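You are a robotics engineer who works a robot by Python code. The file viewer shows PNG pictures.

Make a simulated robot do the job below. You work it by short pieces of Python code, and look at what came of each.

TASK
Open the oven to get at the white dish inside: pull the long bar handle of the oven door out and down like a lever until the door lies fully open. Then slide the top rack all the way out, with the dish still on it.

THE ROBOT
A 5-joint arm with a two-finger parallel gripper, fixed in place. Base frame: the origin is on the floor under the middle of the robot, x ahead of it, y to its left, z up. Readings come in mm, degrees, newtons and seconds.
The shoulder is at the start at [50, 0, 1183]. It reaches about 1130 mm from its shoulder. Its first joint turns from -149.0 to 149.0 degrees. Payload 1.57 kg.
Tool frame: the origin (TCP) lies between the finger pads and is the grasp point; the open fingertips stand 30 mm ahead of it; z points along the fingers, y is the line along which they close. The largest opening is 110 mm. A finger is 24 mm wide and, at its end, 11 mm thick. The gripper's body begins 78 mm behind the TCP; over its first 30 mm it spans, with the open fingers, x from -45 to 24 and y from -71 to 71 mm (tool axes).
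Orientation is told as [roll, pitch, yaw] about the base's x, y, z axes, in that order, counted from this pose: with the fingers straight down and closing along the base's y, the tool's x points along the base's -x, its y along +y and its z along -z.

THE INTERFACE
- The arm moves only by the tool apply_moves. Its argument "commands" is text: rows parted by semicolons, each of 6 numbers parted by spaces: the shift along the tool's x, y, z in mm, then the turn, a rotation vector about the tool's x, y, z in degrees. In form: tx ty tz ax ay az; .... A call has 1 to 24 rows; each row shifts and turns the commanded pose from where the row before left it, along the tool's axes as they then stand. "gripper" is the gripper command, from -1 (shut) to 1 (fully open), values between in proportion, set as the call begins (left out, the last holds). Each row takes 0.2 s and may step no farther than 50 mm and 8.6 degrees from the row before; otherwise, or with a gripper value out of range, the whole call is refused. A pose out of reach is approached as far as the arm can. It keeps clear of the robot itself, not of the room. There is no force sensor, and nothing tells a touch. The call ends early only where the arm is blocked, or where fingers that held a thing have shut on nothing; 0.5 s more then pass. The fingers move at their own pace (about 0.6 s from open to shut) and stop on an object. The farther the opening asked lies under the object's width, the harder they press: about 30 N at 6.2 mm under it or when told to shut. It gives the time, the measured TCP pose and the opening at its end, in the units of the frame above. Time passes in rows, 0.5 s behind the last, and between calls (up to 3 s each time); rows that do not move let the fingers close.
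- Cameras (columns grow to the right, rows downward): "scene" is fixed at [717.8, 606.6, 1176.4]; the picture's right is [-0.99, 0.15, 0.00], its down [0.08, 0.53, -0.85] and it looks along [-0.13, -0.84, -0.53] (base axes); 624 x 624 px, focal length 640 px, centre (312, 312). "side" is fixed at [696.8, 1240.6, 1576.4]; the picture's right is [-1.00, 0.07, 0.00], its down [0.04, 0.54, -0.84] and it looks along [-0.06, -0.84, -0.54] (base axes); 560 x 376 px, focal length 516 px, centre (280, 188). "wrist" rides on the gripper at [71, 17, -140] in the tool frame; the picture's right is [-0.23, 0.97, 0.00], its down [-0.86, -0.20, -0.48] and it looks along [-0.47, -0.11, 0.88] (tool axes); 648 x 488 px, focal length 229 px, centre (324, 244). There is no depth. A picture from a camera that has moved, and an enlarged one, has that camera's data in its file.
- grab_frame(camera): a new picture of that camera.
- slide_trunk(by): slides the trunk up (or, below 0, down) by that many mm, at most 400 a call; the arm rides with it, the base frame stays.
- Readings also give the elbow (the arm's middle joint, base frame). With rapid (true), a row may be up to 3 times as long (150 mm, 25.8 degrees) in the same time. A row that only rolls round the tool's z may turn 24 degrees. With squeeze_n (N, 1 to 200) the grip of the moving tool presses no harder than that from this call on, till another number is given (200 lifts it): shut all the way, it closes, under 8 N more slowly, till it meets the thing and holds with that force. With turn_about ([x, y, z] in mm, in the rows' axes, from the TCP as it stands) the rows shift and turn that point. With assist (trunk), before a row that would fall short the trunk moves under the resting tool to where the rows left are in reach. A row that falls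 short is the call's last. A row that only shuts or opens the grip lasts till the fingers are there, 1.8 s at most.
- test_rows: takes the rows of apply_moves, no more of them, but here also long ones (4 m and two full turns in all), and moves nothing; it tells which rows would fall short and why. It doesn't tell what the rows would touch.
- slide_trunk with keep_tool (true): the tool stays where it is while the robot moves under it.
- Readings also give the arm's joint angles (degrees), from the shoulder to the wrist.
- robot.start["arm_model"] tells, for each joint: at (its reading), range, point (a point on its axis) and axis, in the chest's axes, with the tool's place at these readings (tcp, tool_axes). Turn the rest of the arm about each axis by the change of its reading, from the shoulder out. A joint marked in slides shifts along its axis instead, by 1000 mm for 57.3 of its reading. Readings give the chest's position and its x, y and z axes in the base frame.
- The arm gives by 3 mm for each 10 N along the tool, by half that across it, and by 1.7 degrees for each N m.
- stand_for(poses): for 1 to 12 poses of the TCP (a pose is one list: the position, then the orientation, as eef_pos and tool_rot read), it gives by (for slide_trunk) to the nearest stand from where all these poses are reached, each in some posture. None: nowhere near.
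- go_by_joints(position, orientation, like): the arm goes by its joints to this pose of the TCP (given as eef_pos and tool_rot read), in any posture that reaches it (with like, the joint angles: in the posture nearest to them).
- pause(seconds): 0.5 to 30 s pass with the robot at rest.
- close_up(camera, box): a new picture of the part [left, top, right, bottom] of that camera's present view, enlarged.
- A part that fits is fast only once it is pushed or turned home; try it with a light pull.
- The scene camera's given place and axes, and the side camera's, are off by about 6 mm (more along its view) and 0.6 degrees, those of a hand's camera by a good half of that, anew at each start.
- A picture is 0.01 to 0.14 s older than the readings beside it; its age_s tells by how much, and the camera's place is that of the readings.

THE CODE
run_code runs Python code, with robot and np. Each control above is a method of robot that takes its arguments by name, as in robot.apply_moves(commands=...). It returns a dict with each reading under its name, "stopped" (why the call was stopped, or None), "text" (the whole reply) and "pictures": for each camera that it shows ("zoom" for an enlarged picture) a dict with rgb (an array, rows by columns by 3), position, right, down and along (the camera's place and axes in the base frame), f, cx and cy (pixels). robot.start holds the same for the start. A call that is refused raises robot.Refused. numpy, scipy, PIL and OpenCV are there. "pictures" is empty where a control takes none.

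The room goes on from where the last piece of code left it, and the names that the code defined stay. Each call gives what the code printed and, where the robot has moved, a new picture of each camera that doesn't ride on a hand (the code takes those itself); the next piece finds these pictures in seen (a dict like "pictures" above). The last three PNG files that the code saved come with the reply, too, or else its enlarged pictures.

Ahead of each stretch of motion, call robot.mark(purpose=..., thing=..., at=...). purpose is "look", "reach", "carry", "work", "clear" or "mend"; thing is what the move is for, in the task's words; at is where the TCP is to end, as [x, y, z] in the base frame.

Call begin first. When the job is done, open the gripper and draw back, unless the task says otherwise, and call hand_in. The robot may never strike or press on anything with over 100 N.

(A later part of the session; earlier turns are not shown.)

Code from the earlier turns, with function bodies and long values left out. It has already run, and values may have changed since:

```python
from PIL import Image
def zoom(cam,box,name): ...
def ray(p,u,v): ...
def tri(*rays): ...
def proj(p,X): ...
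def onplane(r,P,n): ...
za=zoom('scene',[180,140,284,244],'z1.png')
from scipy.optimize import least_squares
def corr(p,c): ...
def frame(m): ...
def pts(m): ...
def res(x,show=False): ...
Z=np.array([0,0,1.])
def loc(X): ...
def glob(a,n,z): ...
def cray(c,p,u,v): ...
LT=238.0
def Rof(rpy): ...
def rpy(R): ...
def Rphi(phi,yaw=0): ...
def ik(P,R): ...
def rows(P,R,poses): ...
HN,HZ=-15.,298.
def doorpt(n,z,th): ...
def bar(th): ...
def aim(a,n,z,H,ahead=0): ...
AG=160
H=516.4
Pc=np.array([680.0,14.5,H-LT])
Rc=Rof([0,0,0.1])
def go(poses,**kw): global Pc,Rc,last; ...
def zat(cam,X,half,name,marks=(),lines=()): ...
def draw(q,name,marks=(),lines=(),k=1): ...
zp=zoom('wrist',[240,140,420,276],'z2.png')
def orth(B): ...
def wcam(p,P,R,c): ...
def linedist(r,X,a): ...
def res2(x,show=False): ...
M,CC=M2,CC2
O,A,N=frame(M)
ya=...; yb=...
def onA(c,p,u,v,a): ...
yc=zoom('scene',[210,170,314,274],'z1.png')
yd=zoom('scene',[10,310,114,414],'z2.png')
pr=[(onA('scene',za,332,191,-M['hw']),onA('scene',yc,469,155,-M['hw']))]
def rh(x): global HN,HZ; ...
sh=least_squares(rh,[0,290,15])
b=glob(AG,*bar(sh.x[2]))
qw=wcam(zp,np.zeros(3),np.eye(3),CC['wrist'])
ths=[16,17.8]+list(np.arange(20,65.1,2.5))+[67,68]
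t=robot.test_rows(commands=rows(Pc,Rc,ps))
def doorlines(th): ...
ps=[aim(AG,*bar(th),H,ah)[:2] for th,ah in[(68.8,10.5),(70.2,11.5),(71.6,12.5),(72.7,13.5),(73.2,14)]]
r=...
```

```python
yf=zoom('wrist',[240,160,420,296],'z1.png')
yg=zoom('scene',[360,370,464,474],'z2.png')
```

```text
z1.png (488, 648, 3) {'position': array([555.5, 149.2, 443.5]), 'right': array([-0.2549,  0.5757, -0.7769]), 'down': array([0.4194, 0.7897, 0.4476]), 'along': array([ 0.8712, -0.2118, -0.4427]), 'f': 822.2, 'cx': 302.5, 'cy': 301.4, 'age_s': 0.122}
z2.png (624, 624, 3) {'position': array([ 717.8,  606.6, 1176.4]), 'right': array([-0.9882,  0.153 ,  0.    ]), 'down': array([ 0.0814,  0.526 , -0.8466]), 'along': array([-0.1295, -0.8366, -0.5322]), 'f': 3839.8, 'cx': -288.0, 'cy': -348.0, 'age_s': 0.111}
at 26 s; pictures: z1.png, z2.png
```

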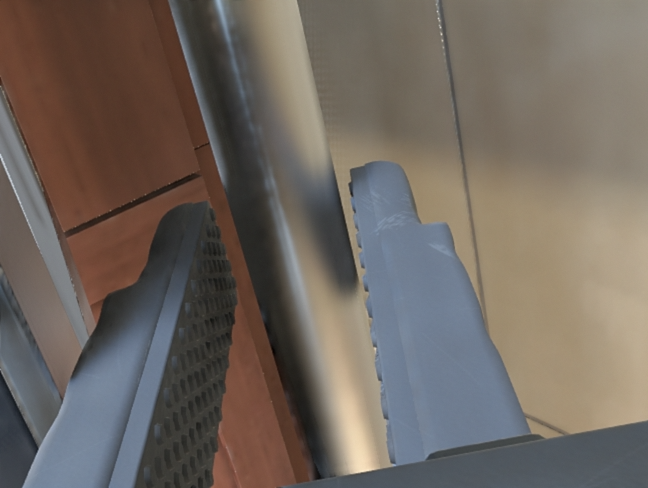

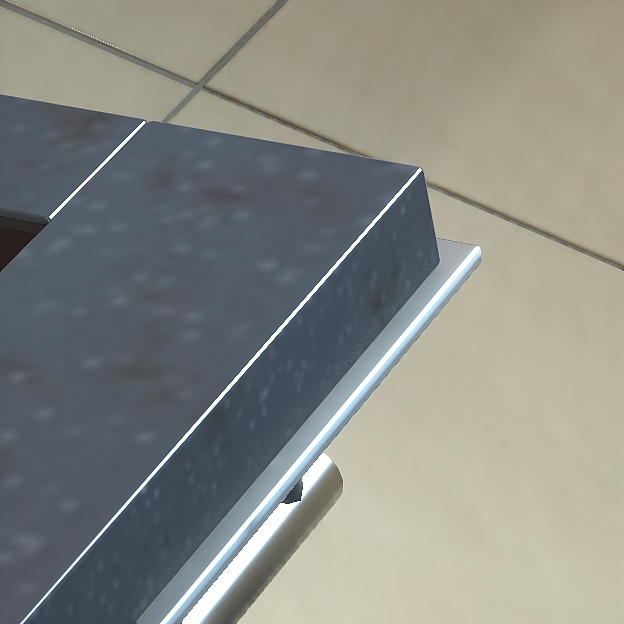

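```python
def bar_in_tool(p,uvs,rb=10.8):
    q=wcam(p,np.zeros(3),np.eye(3),CC['wrist'])
    f=lambda x:[abs(linedist(ray(q,u,v),np.array([0,x[0],x[1]]),np.array([1.,0,0])))-rb for u,v in uvs]
    o=least_squares(f,[0,10]);return o.x.round(1),np.round(o.fun,2)
print(bar_in_tool(yf,[(169,0),(319,476),(299,0),(388,465)]))
c=onA('scene',yg,481,259,-M['hw']);print(c)
def ang(c,n0=0,z0=None):
    z0=M['zt'] if z0 is None else z0
    return np.degrees(np.arctan2(c[1]-HN,c[2]-HZ)-np.arctan2(n0-HN,z0-HZ)),np.hypot(c[1]-HN,c[2]-HZ)-np.hypot(n0-HN,z0-HZ)
print(ang(c))
th=ang(c)[0]
for a in(-297,-290,-285): 
    print(a,[np.round(doorpt(*onA('scene',yg,u,v,a)[1:],-th),1) for u,v in[(421,168),(440,262)]])
```

```text
(array([ 0.7, 31. ]), array([ 1.11, -1.56,  1.49, -1.94]))
[-297.63020834  451.20941774  420.42871607]
(np.float64(73.82559199729086), np.float64(-0.4276984402544599))
-297 [array([-29.4, 751.9]), array([  3.4, 752.4])]
-290 [array([-34.6, 756.4]), array([ -2.1, 756.9])]
-285 [array([-38.3, 759.7]), array([ -6. , 760.2])]
at 26 s; pictures: none, as the robot has not moved
```

```python
print(bar_in_tool(yf,[(169,0),(319,476),(240,240),(299,0),(354,250)]))
print(bar_in_tool(zp,[(151,0),(289,487),(261,0),(368,487)]))
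yh=zoom('scene',[0,200,230,430],'z1.png')
yi=zoom('side',[115,135,245,222],'z2.png')
```

```text
(array([ 2.7, 18.2]), array([ 0.82, -1.65,  0.66, -0.08, -0.1 ]))
(array([-3.7, 49.4]), array([-0.53,  0.44,  0.79, -0.87]))
z1.png (624, 624, 3) {'position': array([ 717.8,  606.6, 1176.4]), 'right': array([-0.9882,  0.153 ,  0.    ]), 'down': array([ 0.0814,  0.526 , -0.8466]), 'along': array([-0.1295, -0.8366, -0.5322]), 'f': 1736.3, 'cx': 846.5, 'cy': 303.9, 'age_s': 0.111}
z2.png (376, 560, 3) {'position': array([ 696.8, 1240.6, 1576.4]), 'right': array([-0.9975,  0.0702,  0.    ]), 'down': array([ 0.0379,  0.539 , -0.8414]), 'along': array([-0.059 , -0.8393, -0.5404]), 'f': 2225.0, 'cx': 710.8, 'cy': 228.9, 'age_s': 0.115}
at 26 s; pictures: z1.png, z2.png
```

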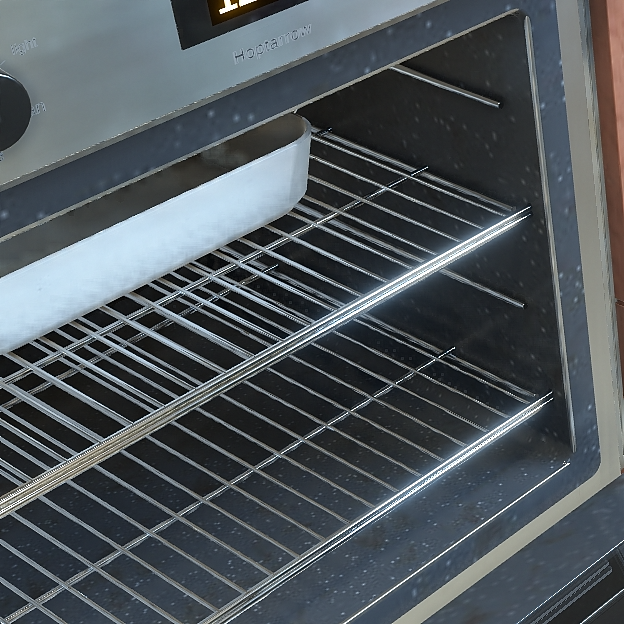

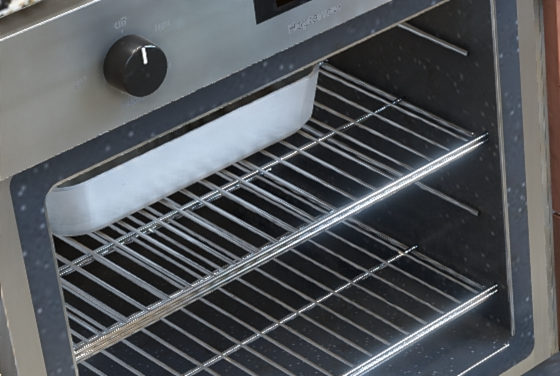

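```python
def contact(a,n,z,H,ty,tz):
    L_=np.hypot(LT+tz,ty);phi=np.degrees(np.arcsin((H-z)/L_)-np.arctan2(ty,LT+tz));R=Rphi(phi)
    return glob(a,n,z)-R@np.array([0,ty,tz]),R,phi
edge=lambda th:doorpt(0,M['zt'],th)
print('corner now',Rc.T@(glob(AG,*edge(73.8))-Pc))
pl=[(74.0,-30.2,-36),(74.4,-30.2,-29),(74.9,-30.2,-21),(75.4,-30.2,-13),(75.9,-30,-6),(76.5,-28,1),(77.2,-26,7),(78,-25.7,11),(78.8,-25.7,13),(79.3,-25.7,14)]
ps=[]
for th,ty,tz in pl:
    P,R,phi=contact(AG,*edge(th),H,ty,tz);ps.append((P,R))
    print(th,round(phi,1),'bar in tool',(R.T@(glob(AG,*bar(th))-P)).round(1),ik(P,R)[1],loc(P-LT*R[:,2]).round())
robot.mark(purpose='work',thing='oven door',at=[float(v) for v in contact(AG,*edge(90),H,-25.7,16)[0]])
r=go(ps)
q1=zat('wrist',Pc+30*Rc[:,2],200,'z1.png',[],[(glob(-250,*bar(79.3)),glob(250,*bar(79.3)))]+doorlines(79.3)[1:2])
q2=zat('side',Pc-30*Rc[:,2],70,'z2.png',[],doorlines(79.3))
```

```text
corner now [-1.33611783e-14 -3.05880456e+01 -3.90454943e+01]
74.0 36.9 bar in tool [ 0.   2.4 19.2] 563.6 [160. 632. 516.]
74.4 36.6 bar in tool [ 0.   2.3 26.2] 561.4 [160. 639. 516.]
74.9 36.4 bar in tool [ 0.   2.1 34.4] 559.0 [160. 647. 516.]
75.4 36.2 bar in tool [-0.   1.8 42.5] 556.6 [160. 654. 516.]
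75.9 36.1 bar in tool [ 0.   1.6 49.8] 554.8 [160. 661. 516.]
76.5 35.8 bar in tool [-0.   3.2 57. ] 553.1 [160. 667. 516.]
77.2 36.0 bar in tool [ 0.   4.4 63.4] 551.9 [160. 672. 516.]
78 37.0 bar in tool [-0.   2.9 68.4] 551.3 [160. 674. 516.]
78.8 38.4 bar in tool [ 0.   0.7 71.4] 551.4 [160. 674. 516.]
79.3 39.4 bar in tool [-0.  -0.8 73.1] 551.6 [160. 673. 516.]
rows 10 max step 7.4 1.41
clock: 28.7
eef_pos: [658.4, 149.6, 364.5]
tool_rot: [-50.4, 0.2, 45.1]
grip_width: 29.5
joint angles: [-30.2, 0.0, 0.0, 1.9, -49.5, -78.6, -9.8]
elbow: [444.7, 228.0, 519.3]
joints allow a turn about the tool's z of: [180.0, -160.0]
trunk travel left (down, up): [-11.0, 959.0]
chest position: [-0.1, 0.9, 517.2]
chest axes: [[1.0, 0.0, -0.0002], [0.0, 1.0, -0.0001], [0.0002, 0.0001, 1.0]]
stopped None
local [162.2 489.3 364.5] cmd [160.  488.8 365.5] err tool [-2.2  1.   0.3] [-0.24  0.17 -0.12]
at 29 s; pictures: scene, side, z1.png, z2.png
```

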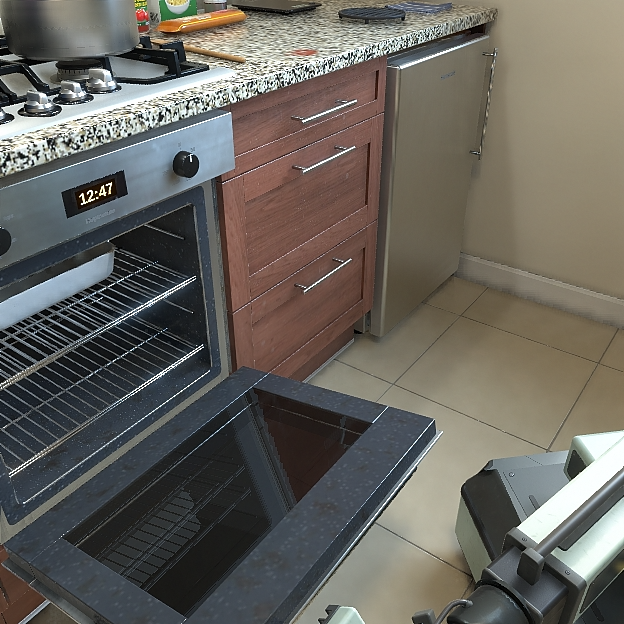

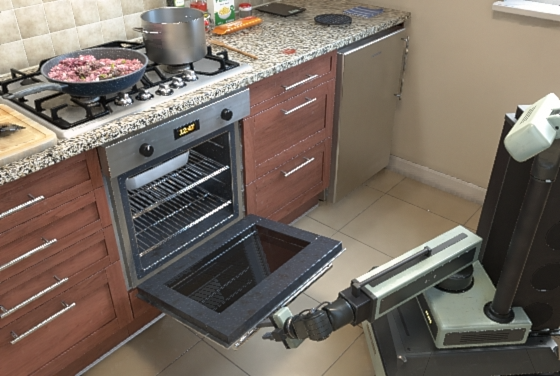

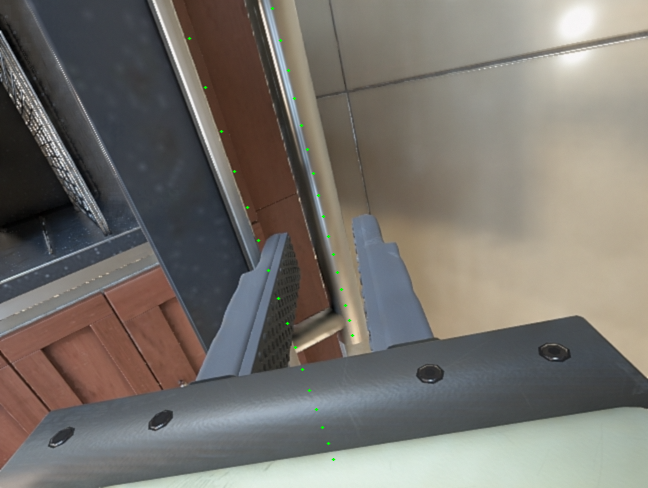

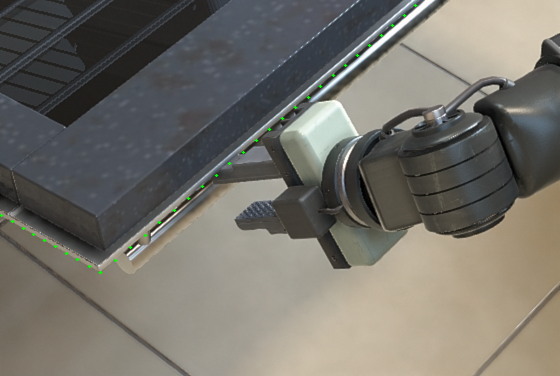

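```python
ps=[]
for th in [79.8,80.7,81.7,82.7,83.7,84.7,85.6,86.2]:
    P,R,phi=contact(AG,*edge(th),H,-26.5,13);ps.append((P,R))
    print(th,round(phi,1),'body corner',loc(P+R@[0,-71,-78]).round(),ik(P,R)[1:5])
r=go(ps)
q1=zat('wrist',Pc+30*Rc[:,2],200,'z1.png',[],doorlines(86.2)[1:2])
q2=zat('side',Pc-30*Rc[:,2],70,'z2.png',[],doorlines(86.2))
```

```text
79.8 40.8 body corner [160. 502. 466.] [552.4 -48.2 -78.5 -10.1]
80.7 42.9 body corner [160. 500. 460.] [553.5 -46.  -78.6 -10.8]
81.7 45.2 body corner [160. 497. 453.] [554.9 -43.6 -78.7 -11.6]
82.7 47.7 body corner [160. 494. 446.] [556.6 -41.1 -78.8 -12.6]
83.7 50.2 body corner [160. 491. 439.] [558.6 -38.5 -78.9 -13.6]
84.7 52.9 body corner [160. 487. 432.] [561.  -35.7 -79.1 -14.7]
85.6 55.4 body corner [160. 483. 425.] [563.4 -33.1 -79.4 -15.8]
86.2 57.2 body corner [160. 480. 420.] [565.3 -31.3 -79.6 -16.5]
rows 8 max step 7.2 2.67
clock: 30.9
eef_pos: [650.2, 154.2, 317.6]
tool_rot: [-32.5, -0.1, 45.0]
grip_width: 29.7
joint angles: [-25.7, 0.0, 0.0, 2.6, -31.0, -79.8, -16.4]
elbow: [468.4, 201.4, 515.0]
joints allow a turn about the tool's z of: [180.0, -150.0]
trunk travel left (down, up): [-11.0, 959.0]
chest position: [-0.2, 0.9, 517.7]
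chest axes: [[1.0, 0.0, -0.0001], [0.0, 1.0, -0.0001], [0.0001, 0.0001, 1.0]]
stopped None
local [159.7 498.3 317.6] cmd [160.  497.7 316.4] err tool [ 0.3 -0.1 -1.4] [-0.32 -0.    0.18]
at 31 s; pictures: scene, side, z1.png, z2.png
```

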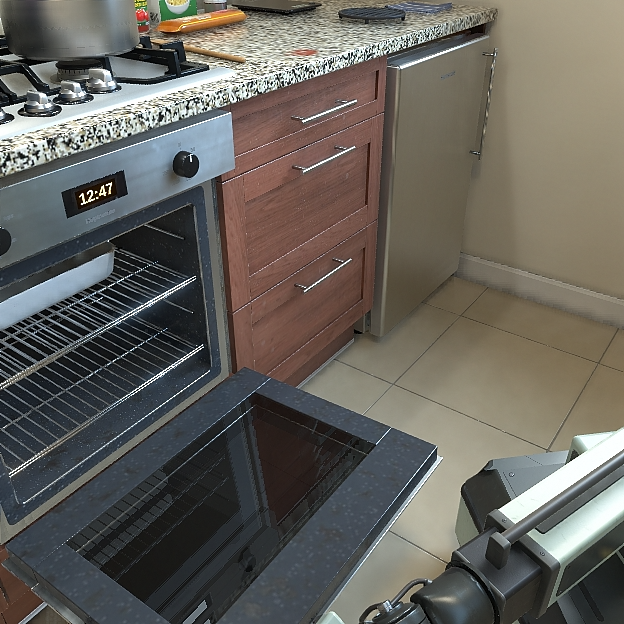

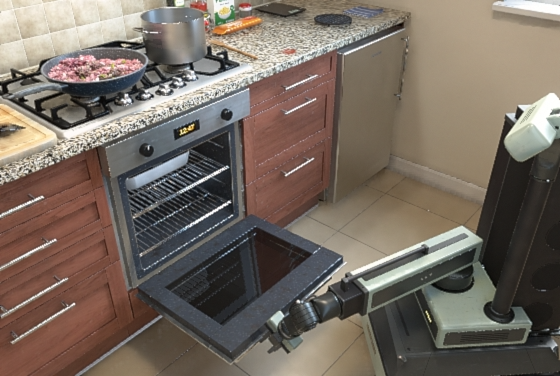

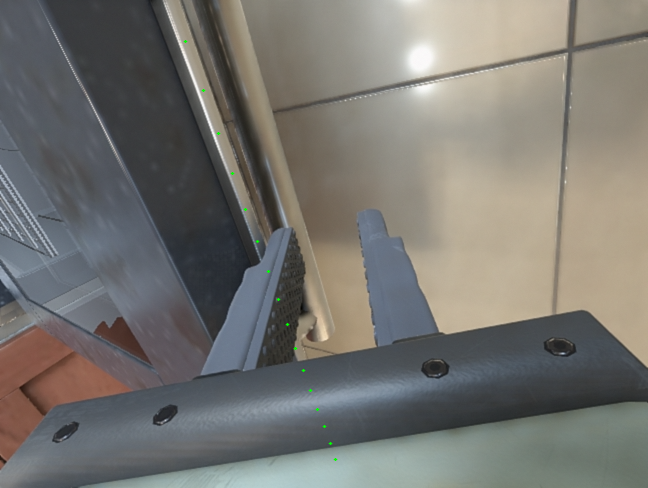

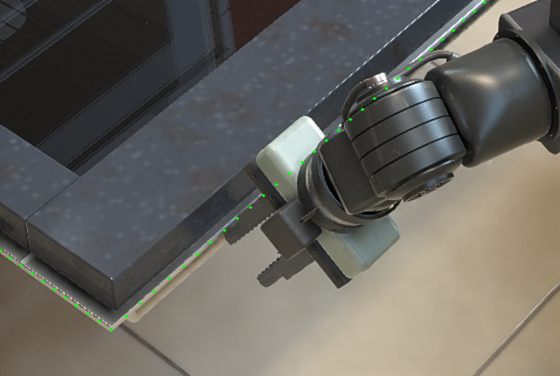

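```python
ra=zoom('scene',[116,230,220,334],'z1.png')
rb_=zoom('scene',[0,300,104,404],'z2.png')
rc=zoom('side',[150,145,243,207],'z3.png')
```

```text
z1.png (624, 624, 3) {'position': array([ 717.8,  606.6, 1176.4]), 'right': array([-0.9882,  0.153 ,  0.    ]), 'down': array([ 0.0814,  0.526 , -0.8466]), 'along': array([-0.1295, -0.8366, -0.5322]), 'f': 3839.8, 'cx': 1176.0, 'cy': 492.0, 'age_s': 0.129}
z2.png (624, 624, 3) {'position': array([ 717.8,  606.6, 1176.4]), 'right': array([-0.9882,  0.153 ,  0.    ]), 'down': array([ 0.0814,  0.526 , -0.8466]), 'along': array([-0.1295, -0.8366, -0.5322]), 'f': 3839.8, 'cx': 1872.0, 'cy': 72.0, 'age_s': 0.129}
z3.png (376, 560, 3) {'position': array([ 696.8, 1240.6, 1576.4]), 'right': array([-0.9975,  0.0702,  0.    ]), 'down': array([ 0.0379,  0.539 , -0.8414]), 'along': array([-0.059 , -0.8393, -0.5404]), 'f': 3110.3, 'cx': 782.8, 'cy': 260.3, 'age_s': 0.133}
at 31 s; pictures: z1.png, z2.png, z3.png
```

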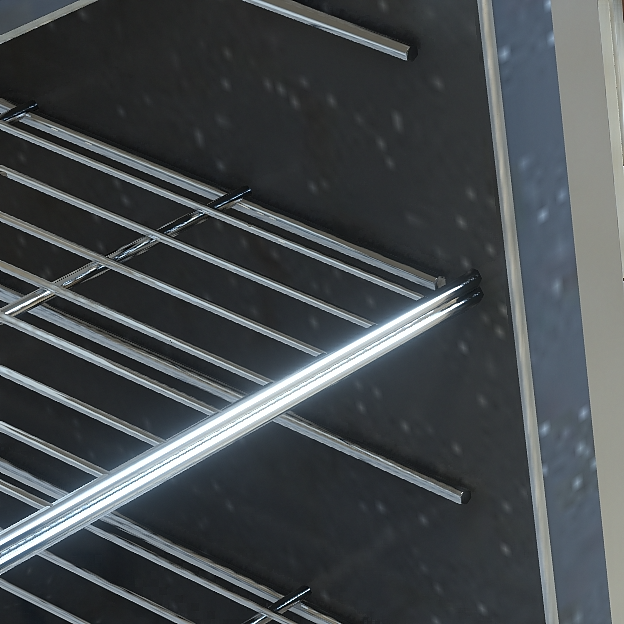

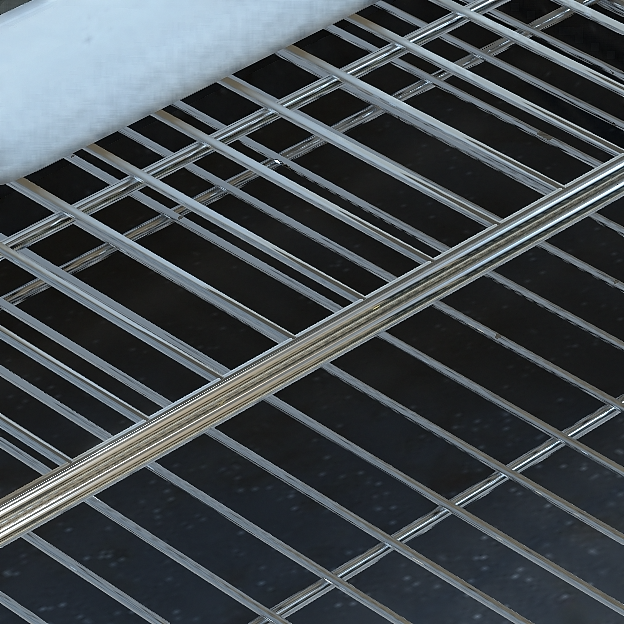

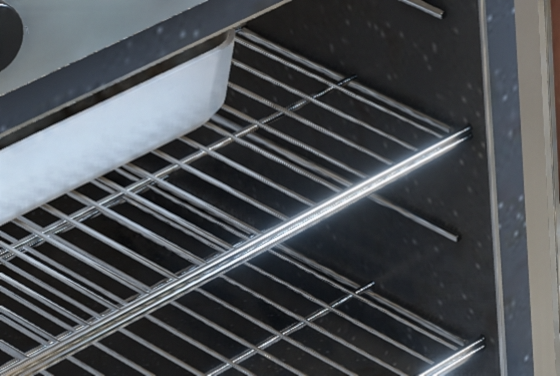

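```python
W2=robot.grab_frame(camera='wrist')['pictures']['wrist']
Image.fromarray(W2['rgb']).resize((1296,976),Image.LANCZOS).save('z4.png')
rd=zoom('side',[115,170,208,232],'z5.png')
```

```text
z5.png (376, 560, 3) {'position': array([ 696.8, 1240.6, 1576.4]), 'right': array([-0.9975,  0.0702,  0.    ]), 'down': array([ 0.0379,  0.539 , -0.8414]), 'along': array([-0.059 , -0.8393, -0.5404]), 'f': 3110.3, 'cx': 993.5, 'cy': 109.7, 'age_s': 0.133}
at 31 s; pictures: z4.png, z5.png
```

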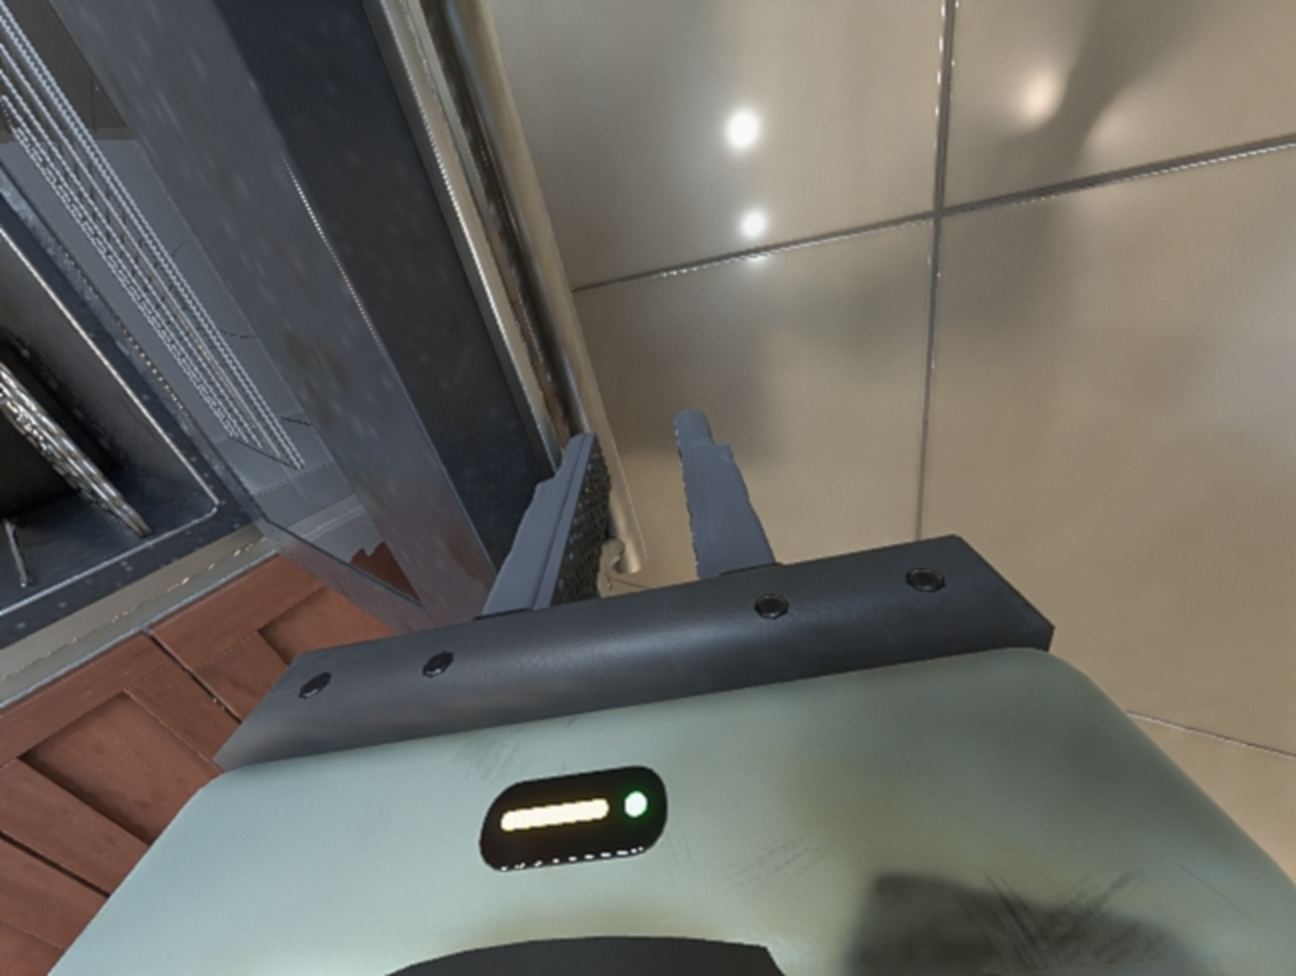

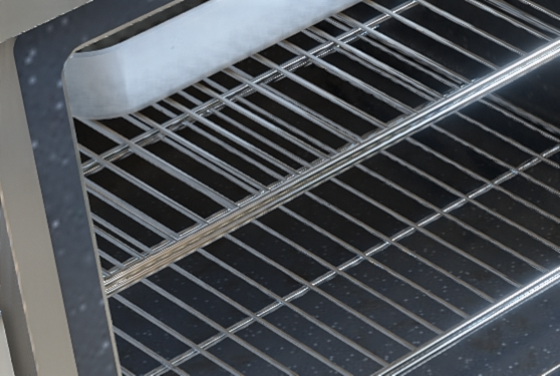

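```python
for nm,a,b in[('upper wire',(474,276),(466,129)),('lower wire',(476,295),(468,138)),('rail below',(465,496),(459,238)),('rail above',(412,52),(442,15)),('cross',(247,191),(354,78))]:
    x,e=tri(cray('scene',ra,*a),cray('side',rc,*b));print(nm,loc(x).round(1),e)
def mirror(r):
    o,d=r;return o-2*((o-O)@A)*A,d-2*(d@A)*A
x,e=tri(cray('scene',ra,465,496),cray('side',rc,459,238),mirror(cray('wrist',W2,13,291.5)));print('rail',loc(x).round(1),e)
x,e=tri(cray('scene',yh,551,398),cray('side',rc,481,343),mirror(cray('wrist',W2,72,265)));print('low rack',loc(x).round(1),e)
al=loc(x)[0]
print(onA('scene',ra,474,276,al),onA('scene',ra,476,295,al),onA('scene',ra,247,191,al),onA('scene',ra,35,106,al))
x,e=tri(cray('scene',yh,570,462),cray('side',yi,509,335),mirror(cray('wrist',W2,109,253.5)));print('cavity corner',loc(x).round(1),e)
print('cavity top',onA('scene',yh,524,12,loc(x)[0]))
```

```text
upper wire [-215.4  -50.6  569.2] [1.2, 1.2]
lower wire [-216.8  -51.5  561.4] [0.7, 0.7]
rail below [-214.4  -64.7  480.6] [0.1, 0.1]
rail above [-228.3  -81.1  635.8] [0.7, 0.7]
cross [-224.4 -167.9  559.9] [0.6, 0.6]
rail [-224.2  -75.5  471.7] [0.3, 0.0, 0.3]
low rack [-222.9  -59.3  393.1] [1.3, 1.8, 2.3]
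[-222.88209516  -57.1155626   564.21468126] [-222.88209516  -57.20758081  557.06022195] [-222.88209516 -165.32134234  561.77637292] [-222.88209516 -274.75614295  561.696658  ]
cavity corner [-228.4  -49.7  336.9] [4.2, 4.5, 0.3]
cavity top [-228.41673637  -46.16793249  715.22839565]
at 31 s; pictures: none, as the robot has not moved
```

```python
ps=[]
for th,tz in [(86.8,14),(87.6,16),(88.4,18),(89.1,20),(89.7,22),(90.2,24)]:
    P,R,phi=contact(AG,*edge(th),H,-26.5,tz);ps.append((P,R))
nw=loc(P-LT*R[:,2])[1];print(phi,nw)
def wp(a,n,ph,yaw=0):
    R=Rphi(ph,yaw);return glob(a,n,H)+LT*R[:,2],R
for t,dp in [(0.1,0),(0.3,-0.5),(0.6,-2.5),(0.87,-4.5),(1,-5.5)]:
    ps.append(wp(AG,nw+(648-nw)*t,phi+dp))
for P,R in ps: print(loc(P+R@[0,-26,30]).round(),ik(P,R)[1])
r=go(ps)
yj=zoom('scene',[380,420,484,524],'z1.png')
q2=zat('side',Pc-30*Rc[:,2],70,'z2.png',[],doorlines(90))
```

```text
66.46275659797107 598.0185532240835
[160. 461. 301.] 566.8
[160. 462. 296.] 568.6
[160. 464. 291.] 570.7
[160. 465. 287.] 572.6
[160. 466. 283.] 574.2
[160. 467. 281.] 575.5
[160. 472. 281.] 573.6
[160. 480. 282.] 570.0
[160. 487. 287.] 564.8
[160. 493. 292.] 560.5
[160. 495. 295.] 558.5
rows 11 max step 8.3 2.0
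clock: 33.3
eef_pos: [626.9, 178.9, 308.2]
tool_rot: [-29.1, 0.1, 45.0]
grip_width: 29.6
joint angles: [-27.8, 0.0, 0.0, 2.3, -28.0, -81.9, -15.2]
elbow: [458.4, 215.1, 514.5]
joints allow a turn about the tool's z of: [180.0, -150.0]
trunk travel left (down, up): [-11.0, 959.0]
chest position: [-0.0, -0.2, 516.8]
chest axes: [[1.0, 0.0, -0.0001], [0.0, 1.0, -0.0001], [0.0001, 0.0001, 1.0]]
stopped None
local [160.7 532.3 308.2] cmd [160.  532.5 308.3] err tool [-0.7 -0.1  0.2] [0.06 0.16 0.08]
z1.png (624, 624, 3) {'position': array([ 717.8,  606.6, 1176.4]), 'right': array([-0.9882,  0.153 ,  0.    ]), 'down': array([ 0.0814,  0.526 , -0.8466]), 'along': array([-0.1295, -0.8366, -0.5322]), 'f': 3839.8, 'cx': -408.0, 'cy': -648.0, 'age_s': 0.112}
at 33 s; pictures: scene, side, z1.png, z2.png
```

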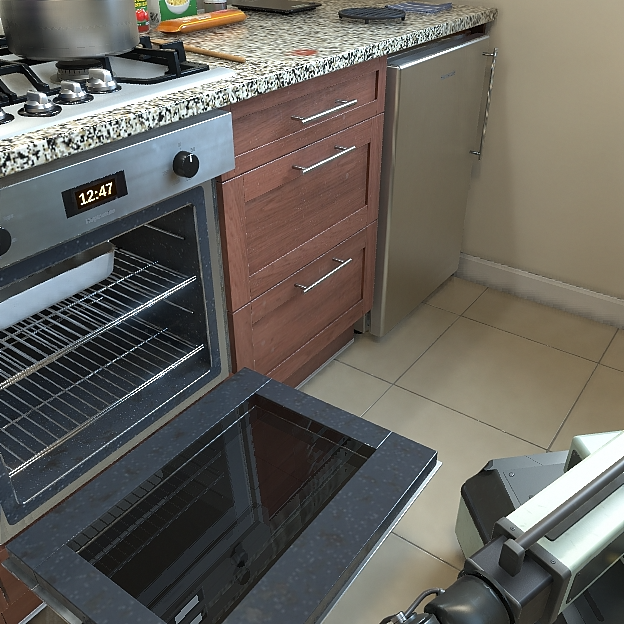

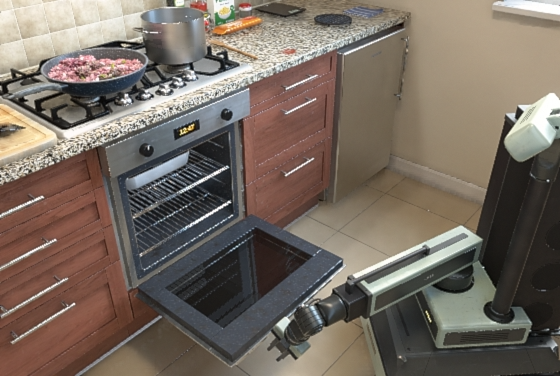

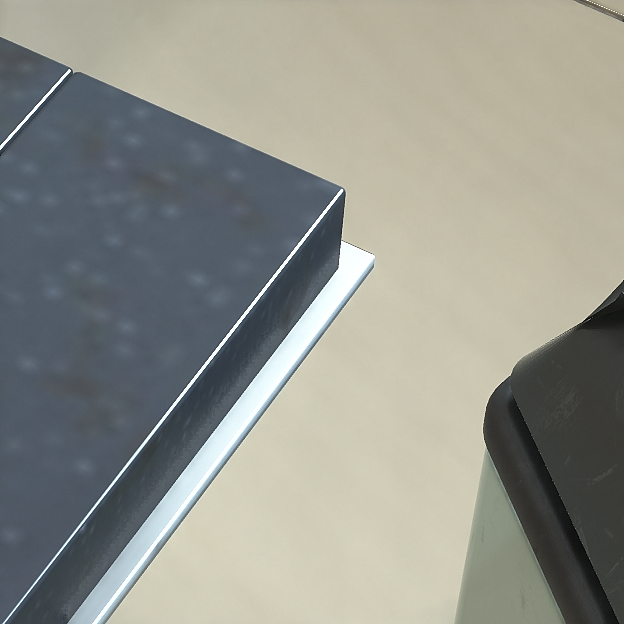

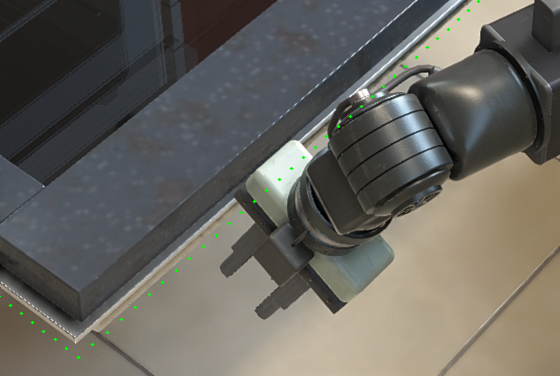

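```python
c=onA('scene',yj,374,266,-M['hw']);print(c,ang(c))
c=onA('side',robot.close_up(camera='side',box=[200,300,293,362])['pictures']['zoom'],0,0,M['hw']) if False else loc(onplane(ray(q2,77,343),glob(M['hw'],0,0),A));print(c,ang(c))
TH=ang(onA('scene',yj,374,266,-M['hw']))[0]
print(edge(TH),doorpt(-38,759,TH))
Hn=560.6
RN,RZ=-57.0,560.6
YAW=-15
for y in (15,-15):
    R=Rphi(0,y);print(y,loc(glob(0,RN,RZ)-LT*R[:,2]).round(),[ik(glob(0,n,RZ),R) for n in(-50,300,350)])
```

```text
[-297.63020834  469.01682177  305.00748127] (np.float64(87.99506509854304), np.float64(0.03570784708813335))
[297.63020834 469.62976916 305.19470621] (np.float64(87.97434199161054), np.float64(0.6532581748338089))
(np.float64(468.9811255198804), np.float64(305.00657134313644)) (np.float64(460.10267901255537), np.float64(342.71904070966394))
15 [-62. 173. 561.] [array([ 18.7, 707.4, -90. , -11.1,  -0. , 560.6]), array([ -2.7, 422.2, -90. , -32.5,  -0. , 560.6]), array([ -8.1, 390.2, -90. , -37.9,  -0. , 560.6])]
-15 [ 62. 173. 561.] [array([ 10.5, 769.6, -90. , -49.4,  -0. , 560.6]), array([-11.9, 519.8, -90. , -71.7,  -0. , 560.6]), array([-16.7, 494.1, -90. , -76.6,  -0. , 560.6])]
at 33 s; pictures: none, as the robot has not moved
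```

```python
YAW=-25;AR=0
robot.mark(purpose='reach',thing='top rack',at=[float(v) for v in glob(AR,RN+8,RZ)])
r=robot.slide_trunk(by=44.2);print(r['text'])
H+=44.2;Pc=Pc+[0,0,44.2]
Rg=Rphi(0,YAW);We=loc(glob(AR,5,H)-LT*Rg[:,2]);Ws=loc(Pc-LT*Rc[:,2]);ph0=np.degrees(np.arcsin(-Rc[2,2]))
K=17;ss=lambda t:np.clip(t,0,1)**2*(3-2*np.clip(t,0,1))
dph=np.array([4,7,7.5,7.5,7.5,7,6,5,4,3,1.5,1]);dph*=ph0/dph.sum();phs=np.r_[ph0-np.cumsum(dph),np.zeros(K-len(dph))]
ps=[]
for i in range(K):
    t=ss((i+0.2)/(K-0.8));Wp=Ws+(We-Ws)*t
    P,R=wp(Wp[0],Wp[1],phs[i],YAW*ss((i-1)/(K-4)));ps.append((P,R))
    print(loc(P+R@[0,-26,30]).round(),loc(P+R@[0,26,30]).round(),ik(P,R)[1:5])
clear=min(max(loc(P+R@[0,y,30])[1]-470,loc(P+R@[0,y,30])[2]-344) for P,R in ps for y in(-26,26));print('clear',clear)
t=robot.test_rows(commands=rows(Pc,Rc,ps));print(t['text'])
```

```text
clock: 34.2
eef_pos: [626.2, 178.7, 352.9]
tool_rot: [-28.9, 0.2, 45.0]
grip_width: 29.6
joint angles: [-27.8, 0.0, 0.0, 2.3, -27.9, -81.9, -15.2]
elbow: [459.0, 215.7, 560.0]
trunk travel left (down, up): [-56.0, 914.0]
chest position: [0.7, 0.5, 560.7]
chest axes: [[1.0, 0.0, 0.0], [0.0, 1.0, 0.0], [0.0, 0.0, 1.0]]
[160. 480. 350.] [160. 524. 322.] [558.6 -31.8 -80.6 -14.7]
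[159. 449. 372.] [159. 489. 339.] [559.7 -38.6 -78.5 -14. ]
[155. 411. 399.] [156. 446. 360.] [562.5 -45.9 -76.  -13.2]
[147. 370. 428.] [148. 400. 386.] [567.4 -53.3 -73.6 -11.9]
[135. 327. 460.] [137. 351. 414.] [574.8 -60.9 -71.4 -10.1]
[120. 285. 491.] [122. 303. 442.] [585.  -68.1 -69.5  -8. ]
[102. 245. 519.] [104. 258. 468.] [598.2 -74.4 -68.1  -6. ]
[ 84. 206. 542.] [ 85. 215. 491.] [614.4 -79.7 -67.2  -4. ]
[ 65. 169. 561.] [ 66. 174. 509.] [633.  -84.  -66.6  -2.4]
[ 47. 134. 575.] [ 47. 136. 523.] [653.5 -87.3 -66.3  -1.1]
[ 30. 100. 582.] [ 30. 101. 530.] [ 6.749e+02 -8.890e+01 -6.620e+01 -4.000e-01]
[ 15.  69. 587.] [ 15.  69. 535.] [696.1 -90.  -66.   -0. ]
[  3.  40. 587.] [  3.  40. 535.] [716.1 -90.  -65.8  -0. ]
[ -6.  16. 587.] [ -6.  16. 535.] [733.7 -90.  -65.3  -0. ]
[-10.  -4. 587.] [-10.  -4. 535.] [747.6 -90.  -64.5  -0. ]
[-12. -18. 587.] [-12. -18. 535.] [756.7 -90.  -63.8  -0. ]
[-13. -22. 587.] [-13. -22. 535.] [760.  -90.  -63.5  -0. ]
clear 9.909642230459212
rows 17 max step 53.0 7.71
every row is in reach
at 34 s; pictures: scene, side
```

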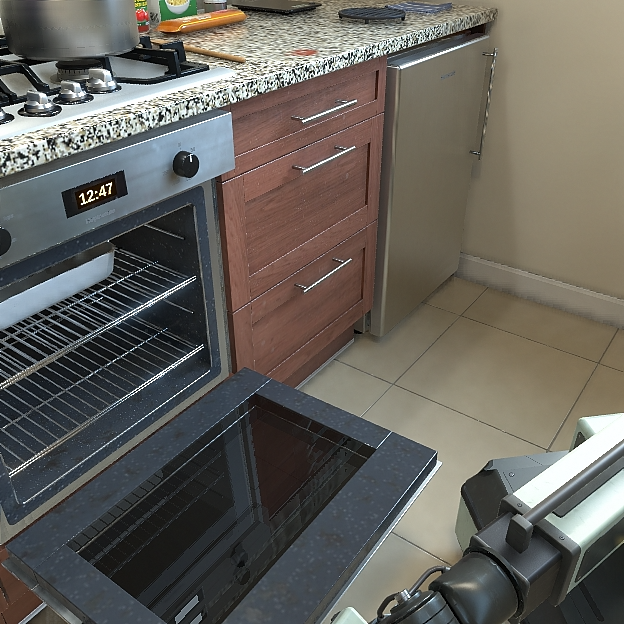

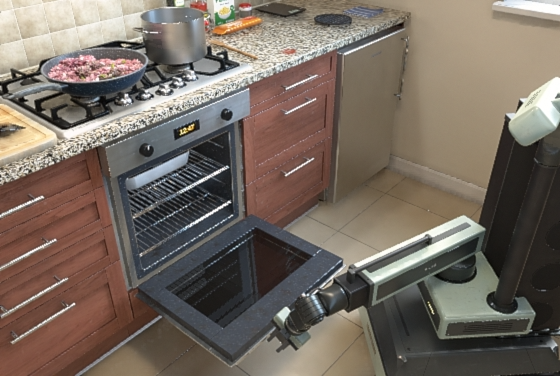

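```python
K=21
dph=np.array([4,7.5,7.5,7.5,7,6,5,4.3,3.6,3,2.4,1.7,1,.5]);dph*=ph0/dph.sum();phs=np.r_[ph0-np.cumsum(dph),np.zeros(K-len(dph))]
ps=[]
for i in range(K):
    t=ss((i-1.6)/(K-2.6));Wp=Ws+(We-Ws)*t
    ps.append(wp(Wp[0],Wp[1],phs[i],YAW*ss((i-2)/(K-5))))
tp=np.array([loc(P+R@[0,26,30]) for P,R in ps]);tt=np.linspace(0,K-1,400)
tp=np.array([np.interp(tt,range(K),tp[:,j]) for j in(1,2)]).T;cl=np.hypot(tp[:,0]-461,tp[:,1]-343).min();print('clear',cl)
t=robot.test_rows(commands=rows(Pc,Rc,ps));print(t['text'])
if cl>13 and 'every row' in t['text']:
    r=go(ps)
    L=[(glob(-223,RN,RZ),glob(223,RN,RZ))]
    W3=robot.grab_frame(camera='wrist')['pictures']['wrist'];draw(wcam(W3,Pc,Rc,CC['wrist']),'z1.png',[],L,k=2)
    re=zoom('wrist',[240,160,420,296],'z2.png')
    q3=zat('scene',Pc+30*Rc[:,2],60,'z3.png',[],L)
```

```text
clear 17.78850324238433
rows 21 max step 37.6 7.5
every row is in reach
rows 21 max step 37.6 7.5
clock: 39.1
eef_pos: [886.9, -307.9, 560.9]
tool_rot: [-90.1, -0.2, 20.2]
grip_width: 29.6
joint angles: [6.4, 0.0, 0.0, 13.6, -90.2, -63.4, 0.3]
elbow: [704.2, -72.4, 561.8]
joints allow a turn about the tool's z of: [170.0, -170.0]
trunk travel left (down, up): [-56.0, 914.0]
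chest position: [0.8, 0.3, 560.5]
chest axes: [[1.0, 0.0, -0.0001], [0.0, 1.0, 0.0], [0.0001, 0.0, 1.0]]
stopped None
local [ -1.    4.6 560.9] cmd [ -0.    5.  560.6] err tool [ 0.8 -0.3  0.8] [ 0.1  -0.05  0.2 ]
z2.png (488, 648, 3) {'position': array([ 769.1, -198.8,  544. ]), 'right': array([ 0.2172,  0.0772, -0.973 ]), 'down': array([0.6373, 0.744 , 0.2013]), 'along': array([ 0.7394, -0.6638,  0.1123]), 'f': 822.2, 'cx': 302.5, 'cy': 301.4, 'age_s': 0.124}
at 39 s; pictures: scene, side, z1.png, z2.png, z3.png
```

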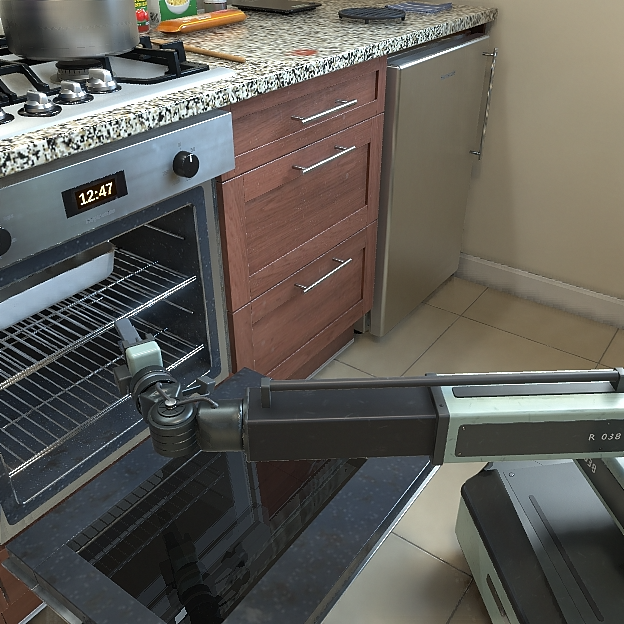

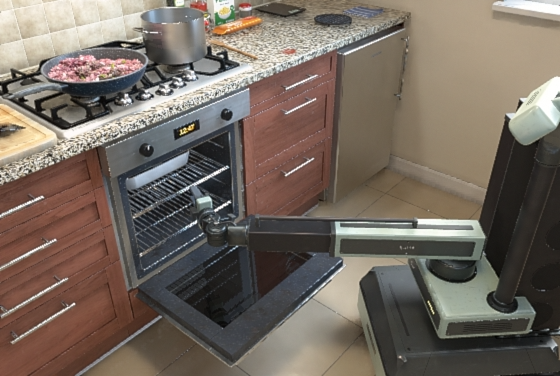

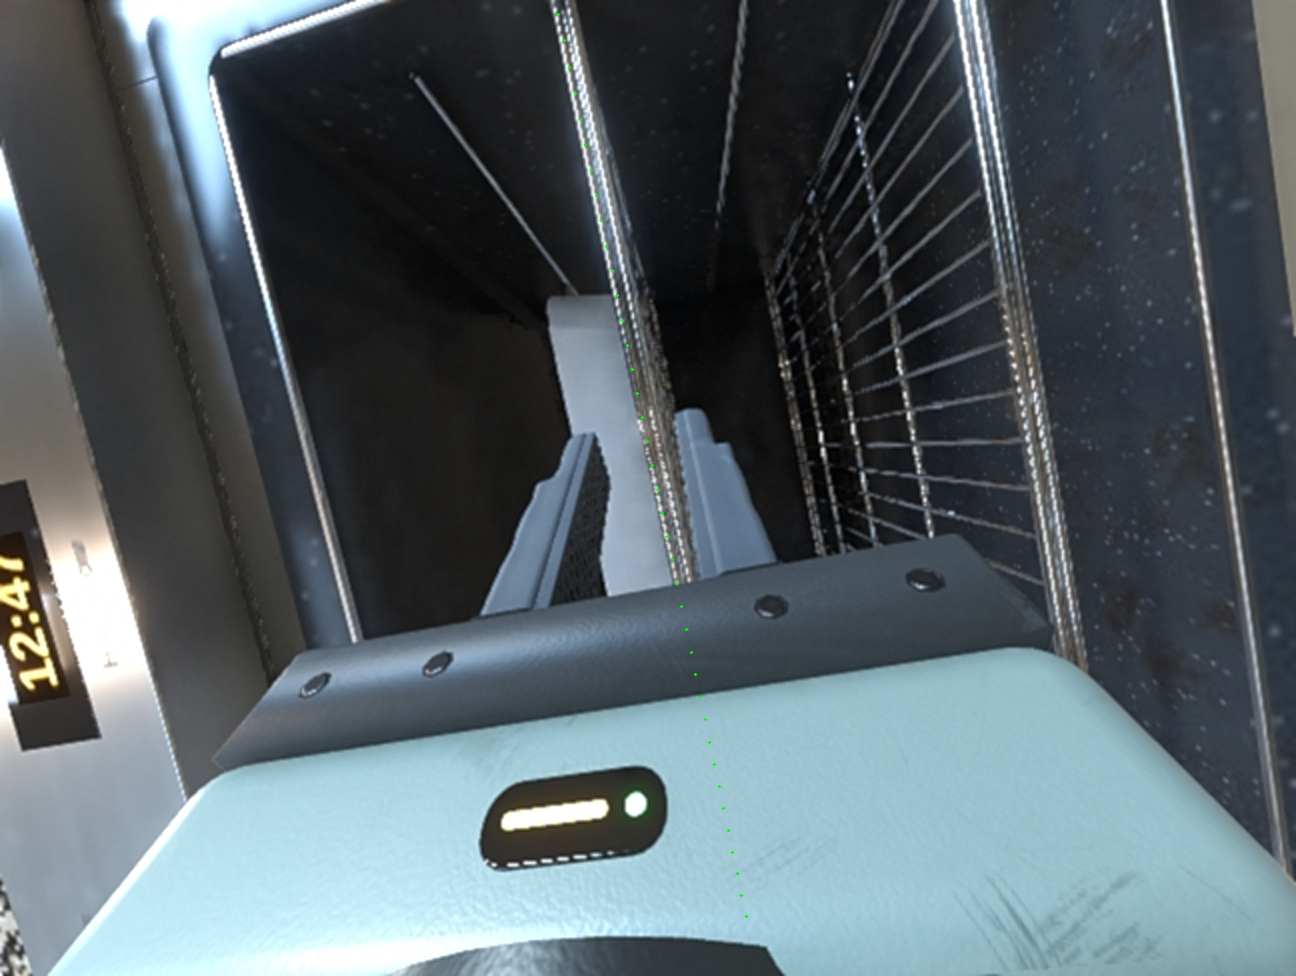

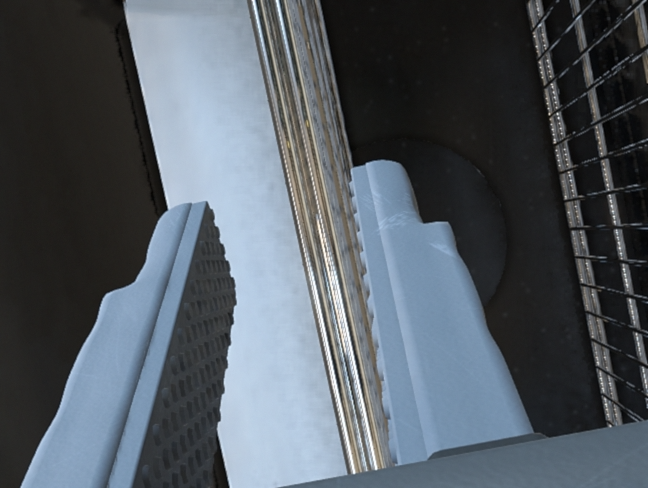

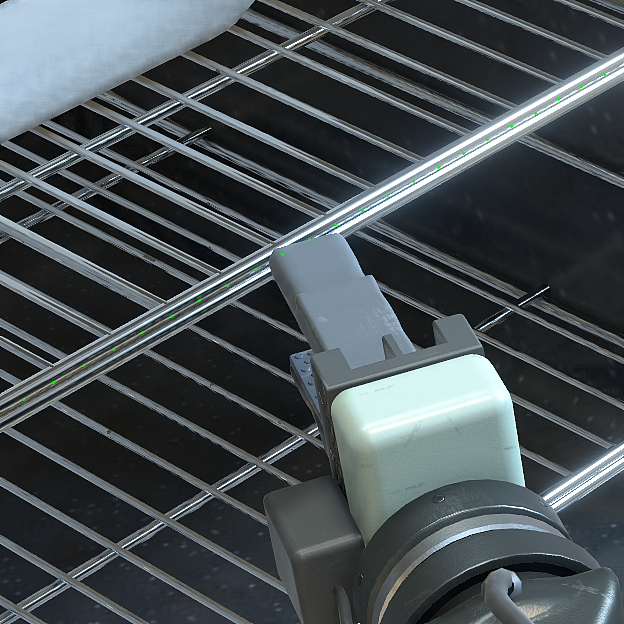

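```python
qw=wcam(re,Pc,Rc,CC['wrist'])
for uv in[(248,0),(297,240),(347,474),(294,0),(338,240),(382,468)]:
    print(uv,loc(onplane(ray(qw,*uv),glob(0,RN,0),N)).round(1))
for uv in[(536,0),(615,425),(577,0)]:
    print('low rack',loc(onplane(ray(qw,*uv),glob(0,0,391),Z)).round(1))
for z in (560.6,559,558):
    print(z,[loc(onplane(ray(q3,*uv),glob(0,0,z),Z)).round(1) for uv in[(0,414),(624,64)]])
print('dish',[loc(onplane(cray('scene',yh,*uv),glob(0,0,566),Z)).round() for uv in[(0,355),(280,217)]],[loc(onplane(cray('side',rd,*uv),glob(0,0,566),Z)).round() for uv in[(130,115),(75,112)]])
```

```text
(248, 0) [-74.8 -57.  562.5]
(297, 240) [-11.7 -57.  562.7]
(347, 474) [ 51.9 -57.  562.4]
(294, 0) [-72.  -57.  550.9]
(338, 240) [ -9.5 -57.  552.2]
(382, 468) [ 52. -57. 553.]
low rack [-160.4 -489.8  391. ]
low rack [ 171.  -494.9  391. ]
low rack [-129.6 -384.3  391. ]
560.6 [array([ 83.4, -56.1, 560.6]), array([-186.5,  -56.2,  560.6])]
559 [array([ 82.3, -58.3, 559. ]), array([-188.3,  -58.4,  559. ])]
558 [array([ 81.6, -59.6, 558. ]), array([-189.5,  -59.7,  558. ])]
dish [array([ 111., -188.,  566.]), array([-105., -188.,  566.])] [array([ 110., -186.,  566.]), array([ 130., -214.,  566.])]
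at 39 s; pictures: none, as the robot has not moved
```

```python
RN,RZ=-60.5,557.4
PH=np.degrees(np.arcsin((H-RZ)/LT));Rg=Rphi(PH,YAW)
rk=lambda n:(glob(AR,n,RZ),Rg)
N0=-78
robot.mark(purpose='reach',thing='top rack',at=[float(v) for v in glob(AR,N0,RZ)])
r=go([rk(n) for n in(-2,-18,-38,-57,-72,N0)])
rf=zoom('wrist',[240,160,420,296],'z1.png')
e=Rc.T@(np.array(r['eef_pos'])-Pc)
if r['stopped'] is None and abs(e[2])<2.5:
    r=go([(Pc,Rc)],gripper=-1,squeeze_n=20)
    rg=zoom('scene',[116,230,220,334],'z2.png')
    if 6<r['grip_width']<17:
        robot.mark(purpose='work',thing='top rack',at=[float(v) for v in glob(AR,N0+300,RZ)])
        r=go([rk(N0+d) for d in(3,10,20,30,37,40)])
        rh_=zoom('scene',[116,230,220,334],'z3.png')
```

```text
rows 6 max step 20.0 0.77
clock: 40.8
eef_pos: [945.3, -364.3, 558.8]
tool_rot: [-89.6, 0.0, 19.9]
grip_width: 29.6
joint angles: [9.8, 0.0, 0.0, 17.5, -89.4, -60.1, -0.3]
elbow: [763.3, -124.9, 558.2]
joints allow a turn about the tool's z of: [170.0, -170.0]
trunk travel left (down, up): [-56.0, 914.0]
chest position: [0.8, 0.3, 560.5]
chest axes: [[1.0, 0.0, -0.0001], [0.0, 1.0, 0.0], [0.0001, 0.0, 1.0]]
stopped None
local [ 2.000e-01 -7.660e+01  5.588e+02] cmd [ -0.  -78.  557.4] err tool [ 0.4 -1.4 -1.4] [0.37 0.25 0.  ]
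z1.png (488, 648, 3) {'position': array([ 830.9, -256.9,  543.5]), 'right': array([ 0.2103,  0.0848, -0.9739]), 'down': array([0.6401, 0.741 , 0.2027]), 'along': array([ 0.7389, -0.6661,  0.1015]), 'f': 822.2, 'cx': 302.5, 'cy': 301.4, 'age_s': 0.107}
rows 1 max step 0.0 0.0
clock: 42.1
eef_pos: [945.4, -364.3, 558.8]
tool_rot: [-90.0, 0.0, 20.2]
grip_width: 12.0
joint angles: [9.8, 0.0, 0.0, 17.5, -90.1, -60.1, 0.1]
elbow: [766.0, -121.5, 560.1]
joints allow a turn about the tool's z of: [170.0, -170.0]
trunk travel left (down, up): [-56.0, 914.0]
chest position: [0.4, -0.3, 558.8]
chest axes: [[1.0, 0.0, -0.0018], [0.0, 1.0, 0.0006], [0.0018, -0.0006, 1.0]]
stopped None
local [ 2.000e-01 -7.660e+01  5.588e+02] cmd [ -0.  -78.  557.4] err tool [ 0.4 -1.4 -1.4] [ 0.77 -0.05 -0.  ]
z2.png (624, 624, 3) {'position': array([ 717.8,  606.6, 1176.4]), 'right': array([-0.9882,  0.153 ,  0.    ]), 'down': array([ 0.0814,  0.526 , -0.8466]), 'along': array([-0.1295, -0.8366, -0.5322]), 'f': 3839.8, 'cx': 1176.0, 'cy': 492.0, 'age_s': 0.114}
rows 6 max step 10.0 0.0
clock: 43.6
eef_pos: [918.2, -336.1, 558.0]
tool_rot: [-90.1, 0.0, 20.2]
grip_width: 12.0
joint angles: [8.2, 0.0, 0.0, 15.7, -90.2, -61.6, 0.3]
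elbow: [734.6, -99.8, 557.7]
joints allow a turn about the tool's z of: [170.0, -170.0]
trunk travel left (down, up): [-56.0, 914.0]
chest position: [0.8, -0.4, 559.1]
chest axes: [[1.0, 0.0, -0.0027], [0.0, 1.0, 0.001], [0.0027, -0.001, 1.0]]
stopped None
local [  1.1 -37.5 558. ] cmd [ -0.  -38.  557.4] err tool [-0.7 -0.6 -0.9] [ 0.87 -0.05 -0.  ]
z3.png (624, 624, 3) {'position': array([ 717.8,  606.6, 1176.4]), 'right': array([-0.9882,  0.153 ,  0.    ]), 'down': array([ 0.0814,  0.526 , -0.8466]), 'along': array([-0.1295, -0.8366, -0.5322]), 'f': 3839.8, 'cx': 1176.0, 'cy': 492.0, 'age_s': 0.114}
at 44 s; pictures: scene, side, z1.png, z2.png, z3.png
```

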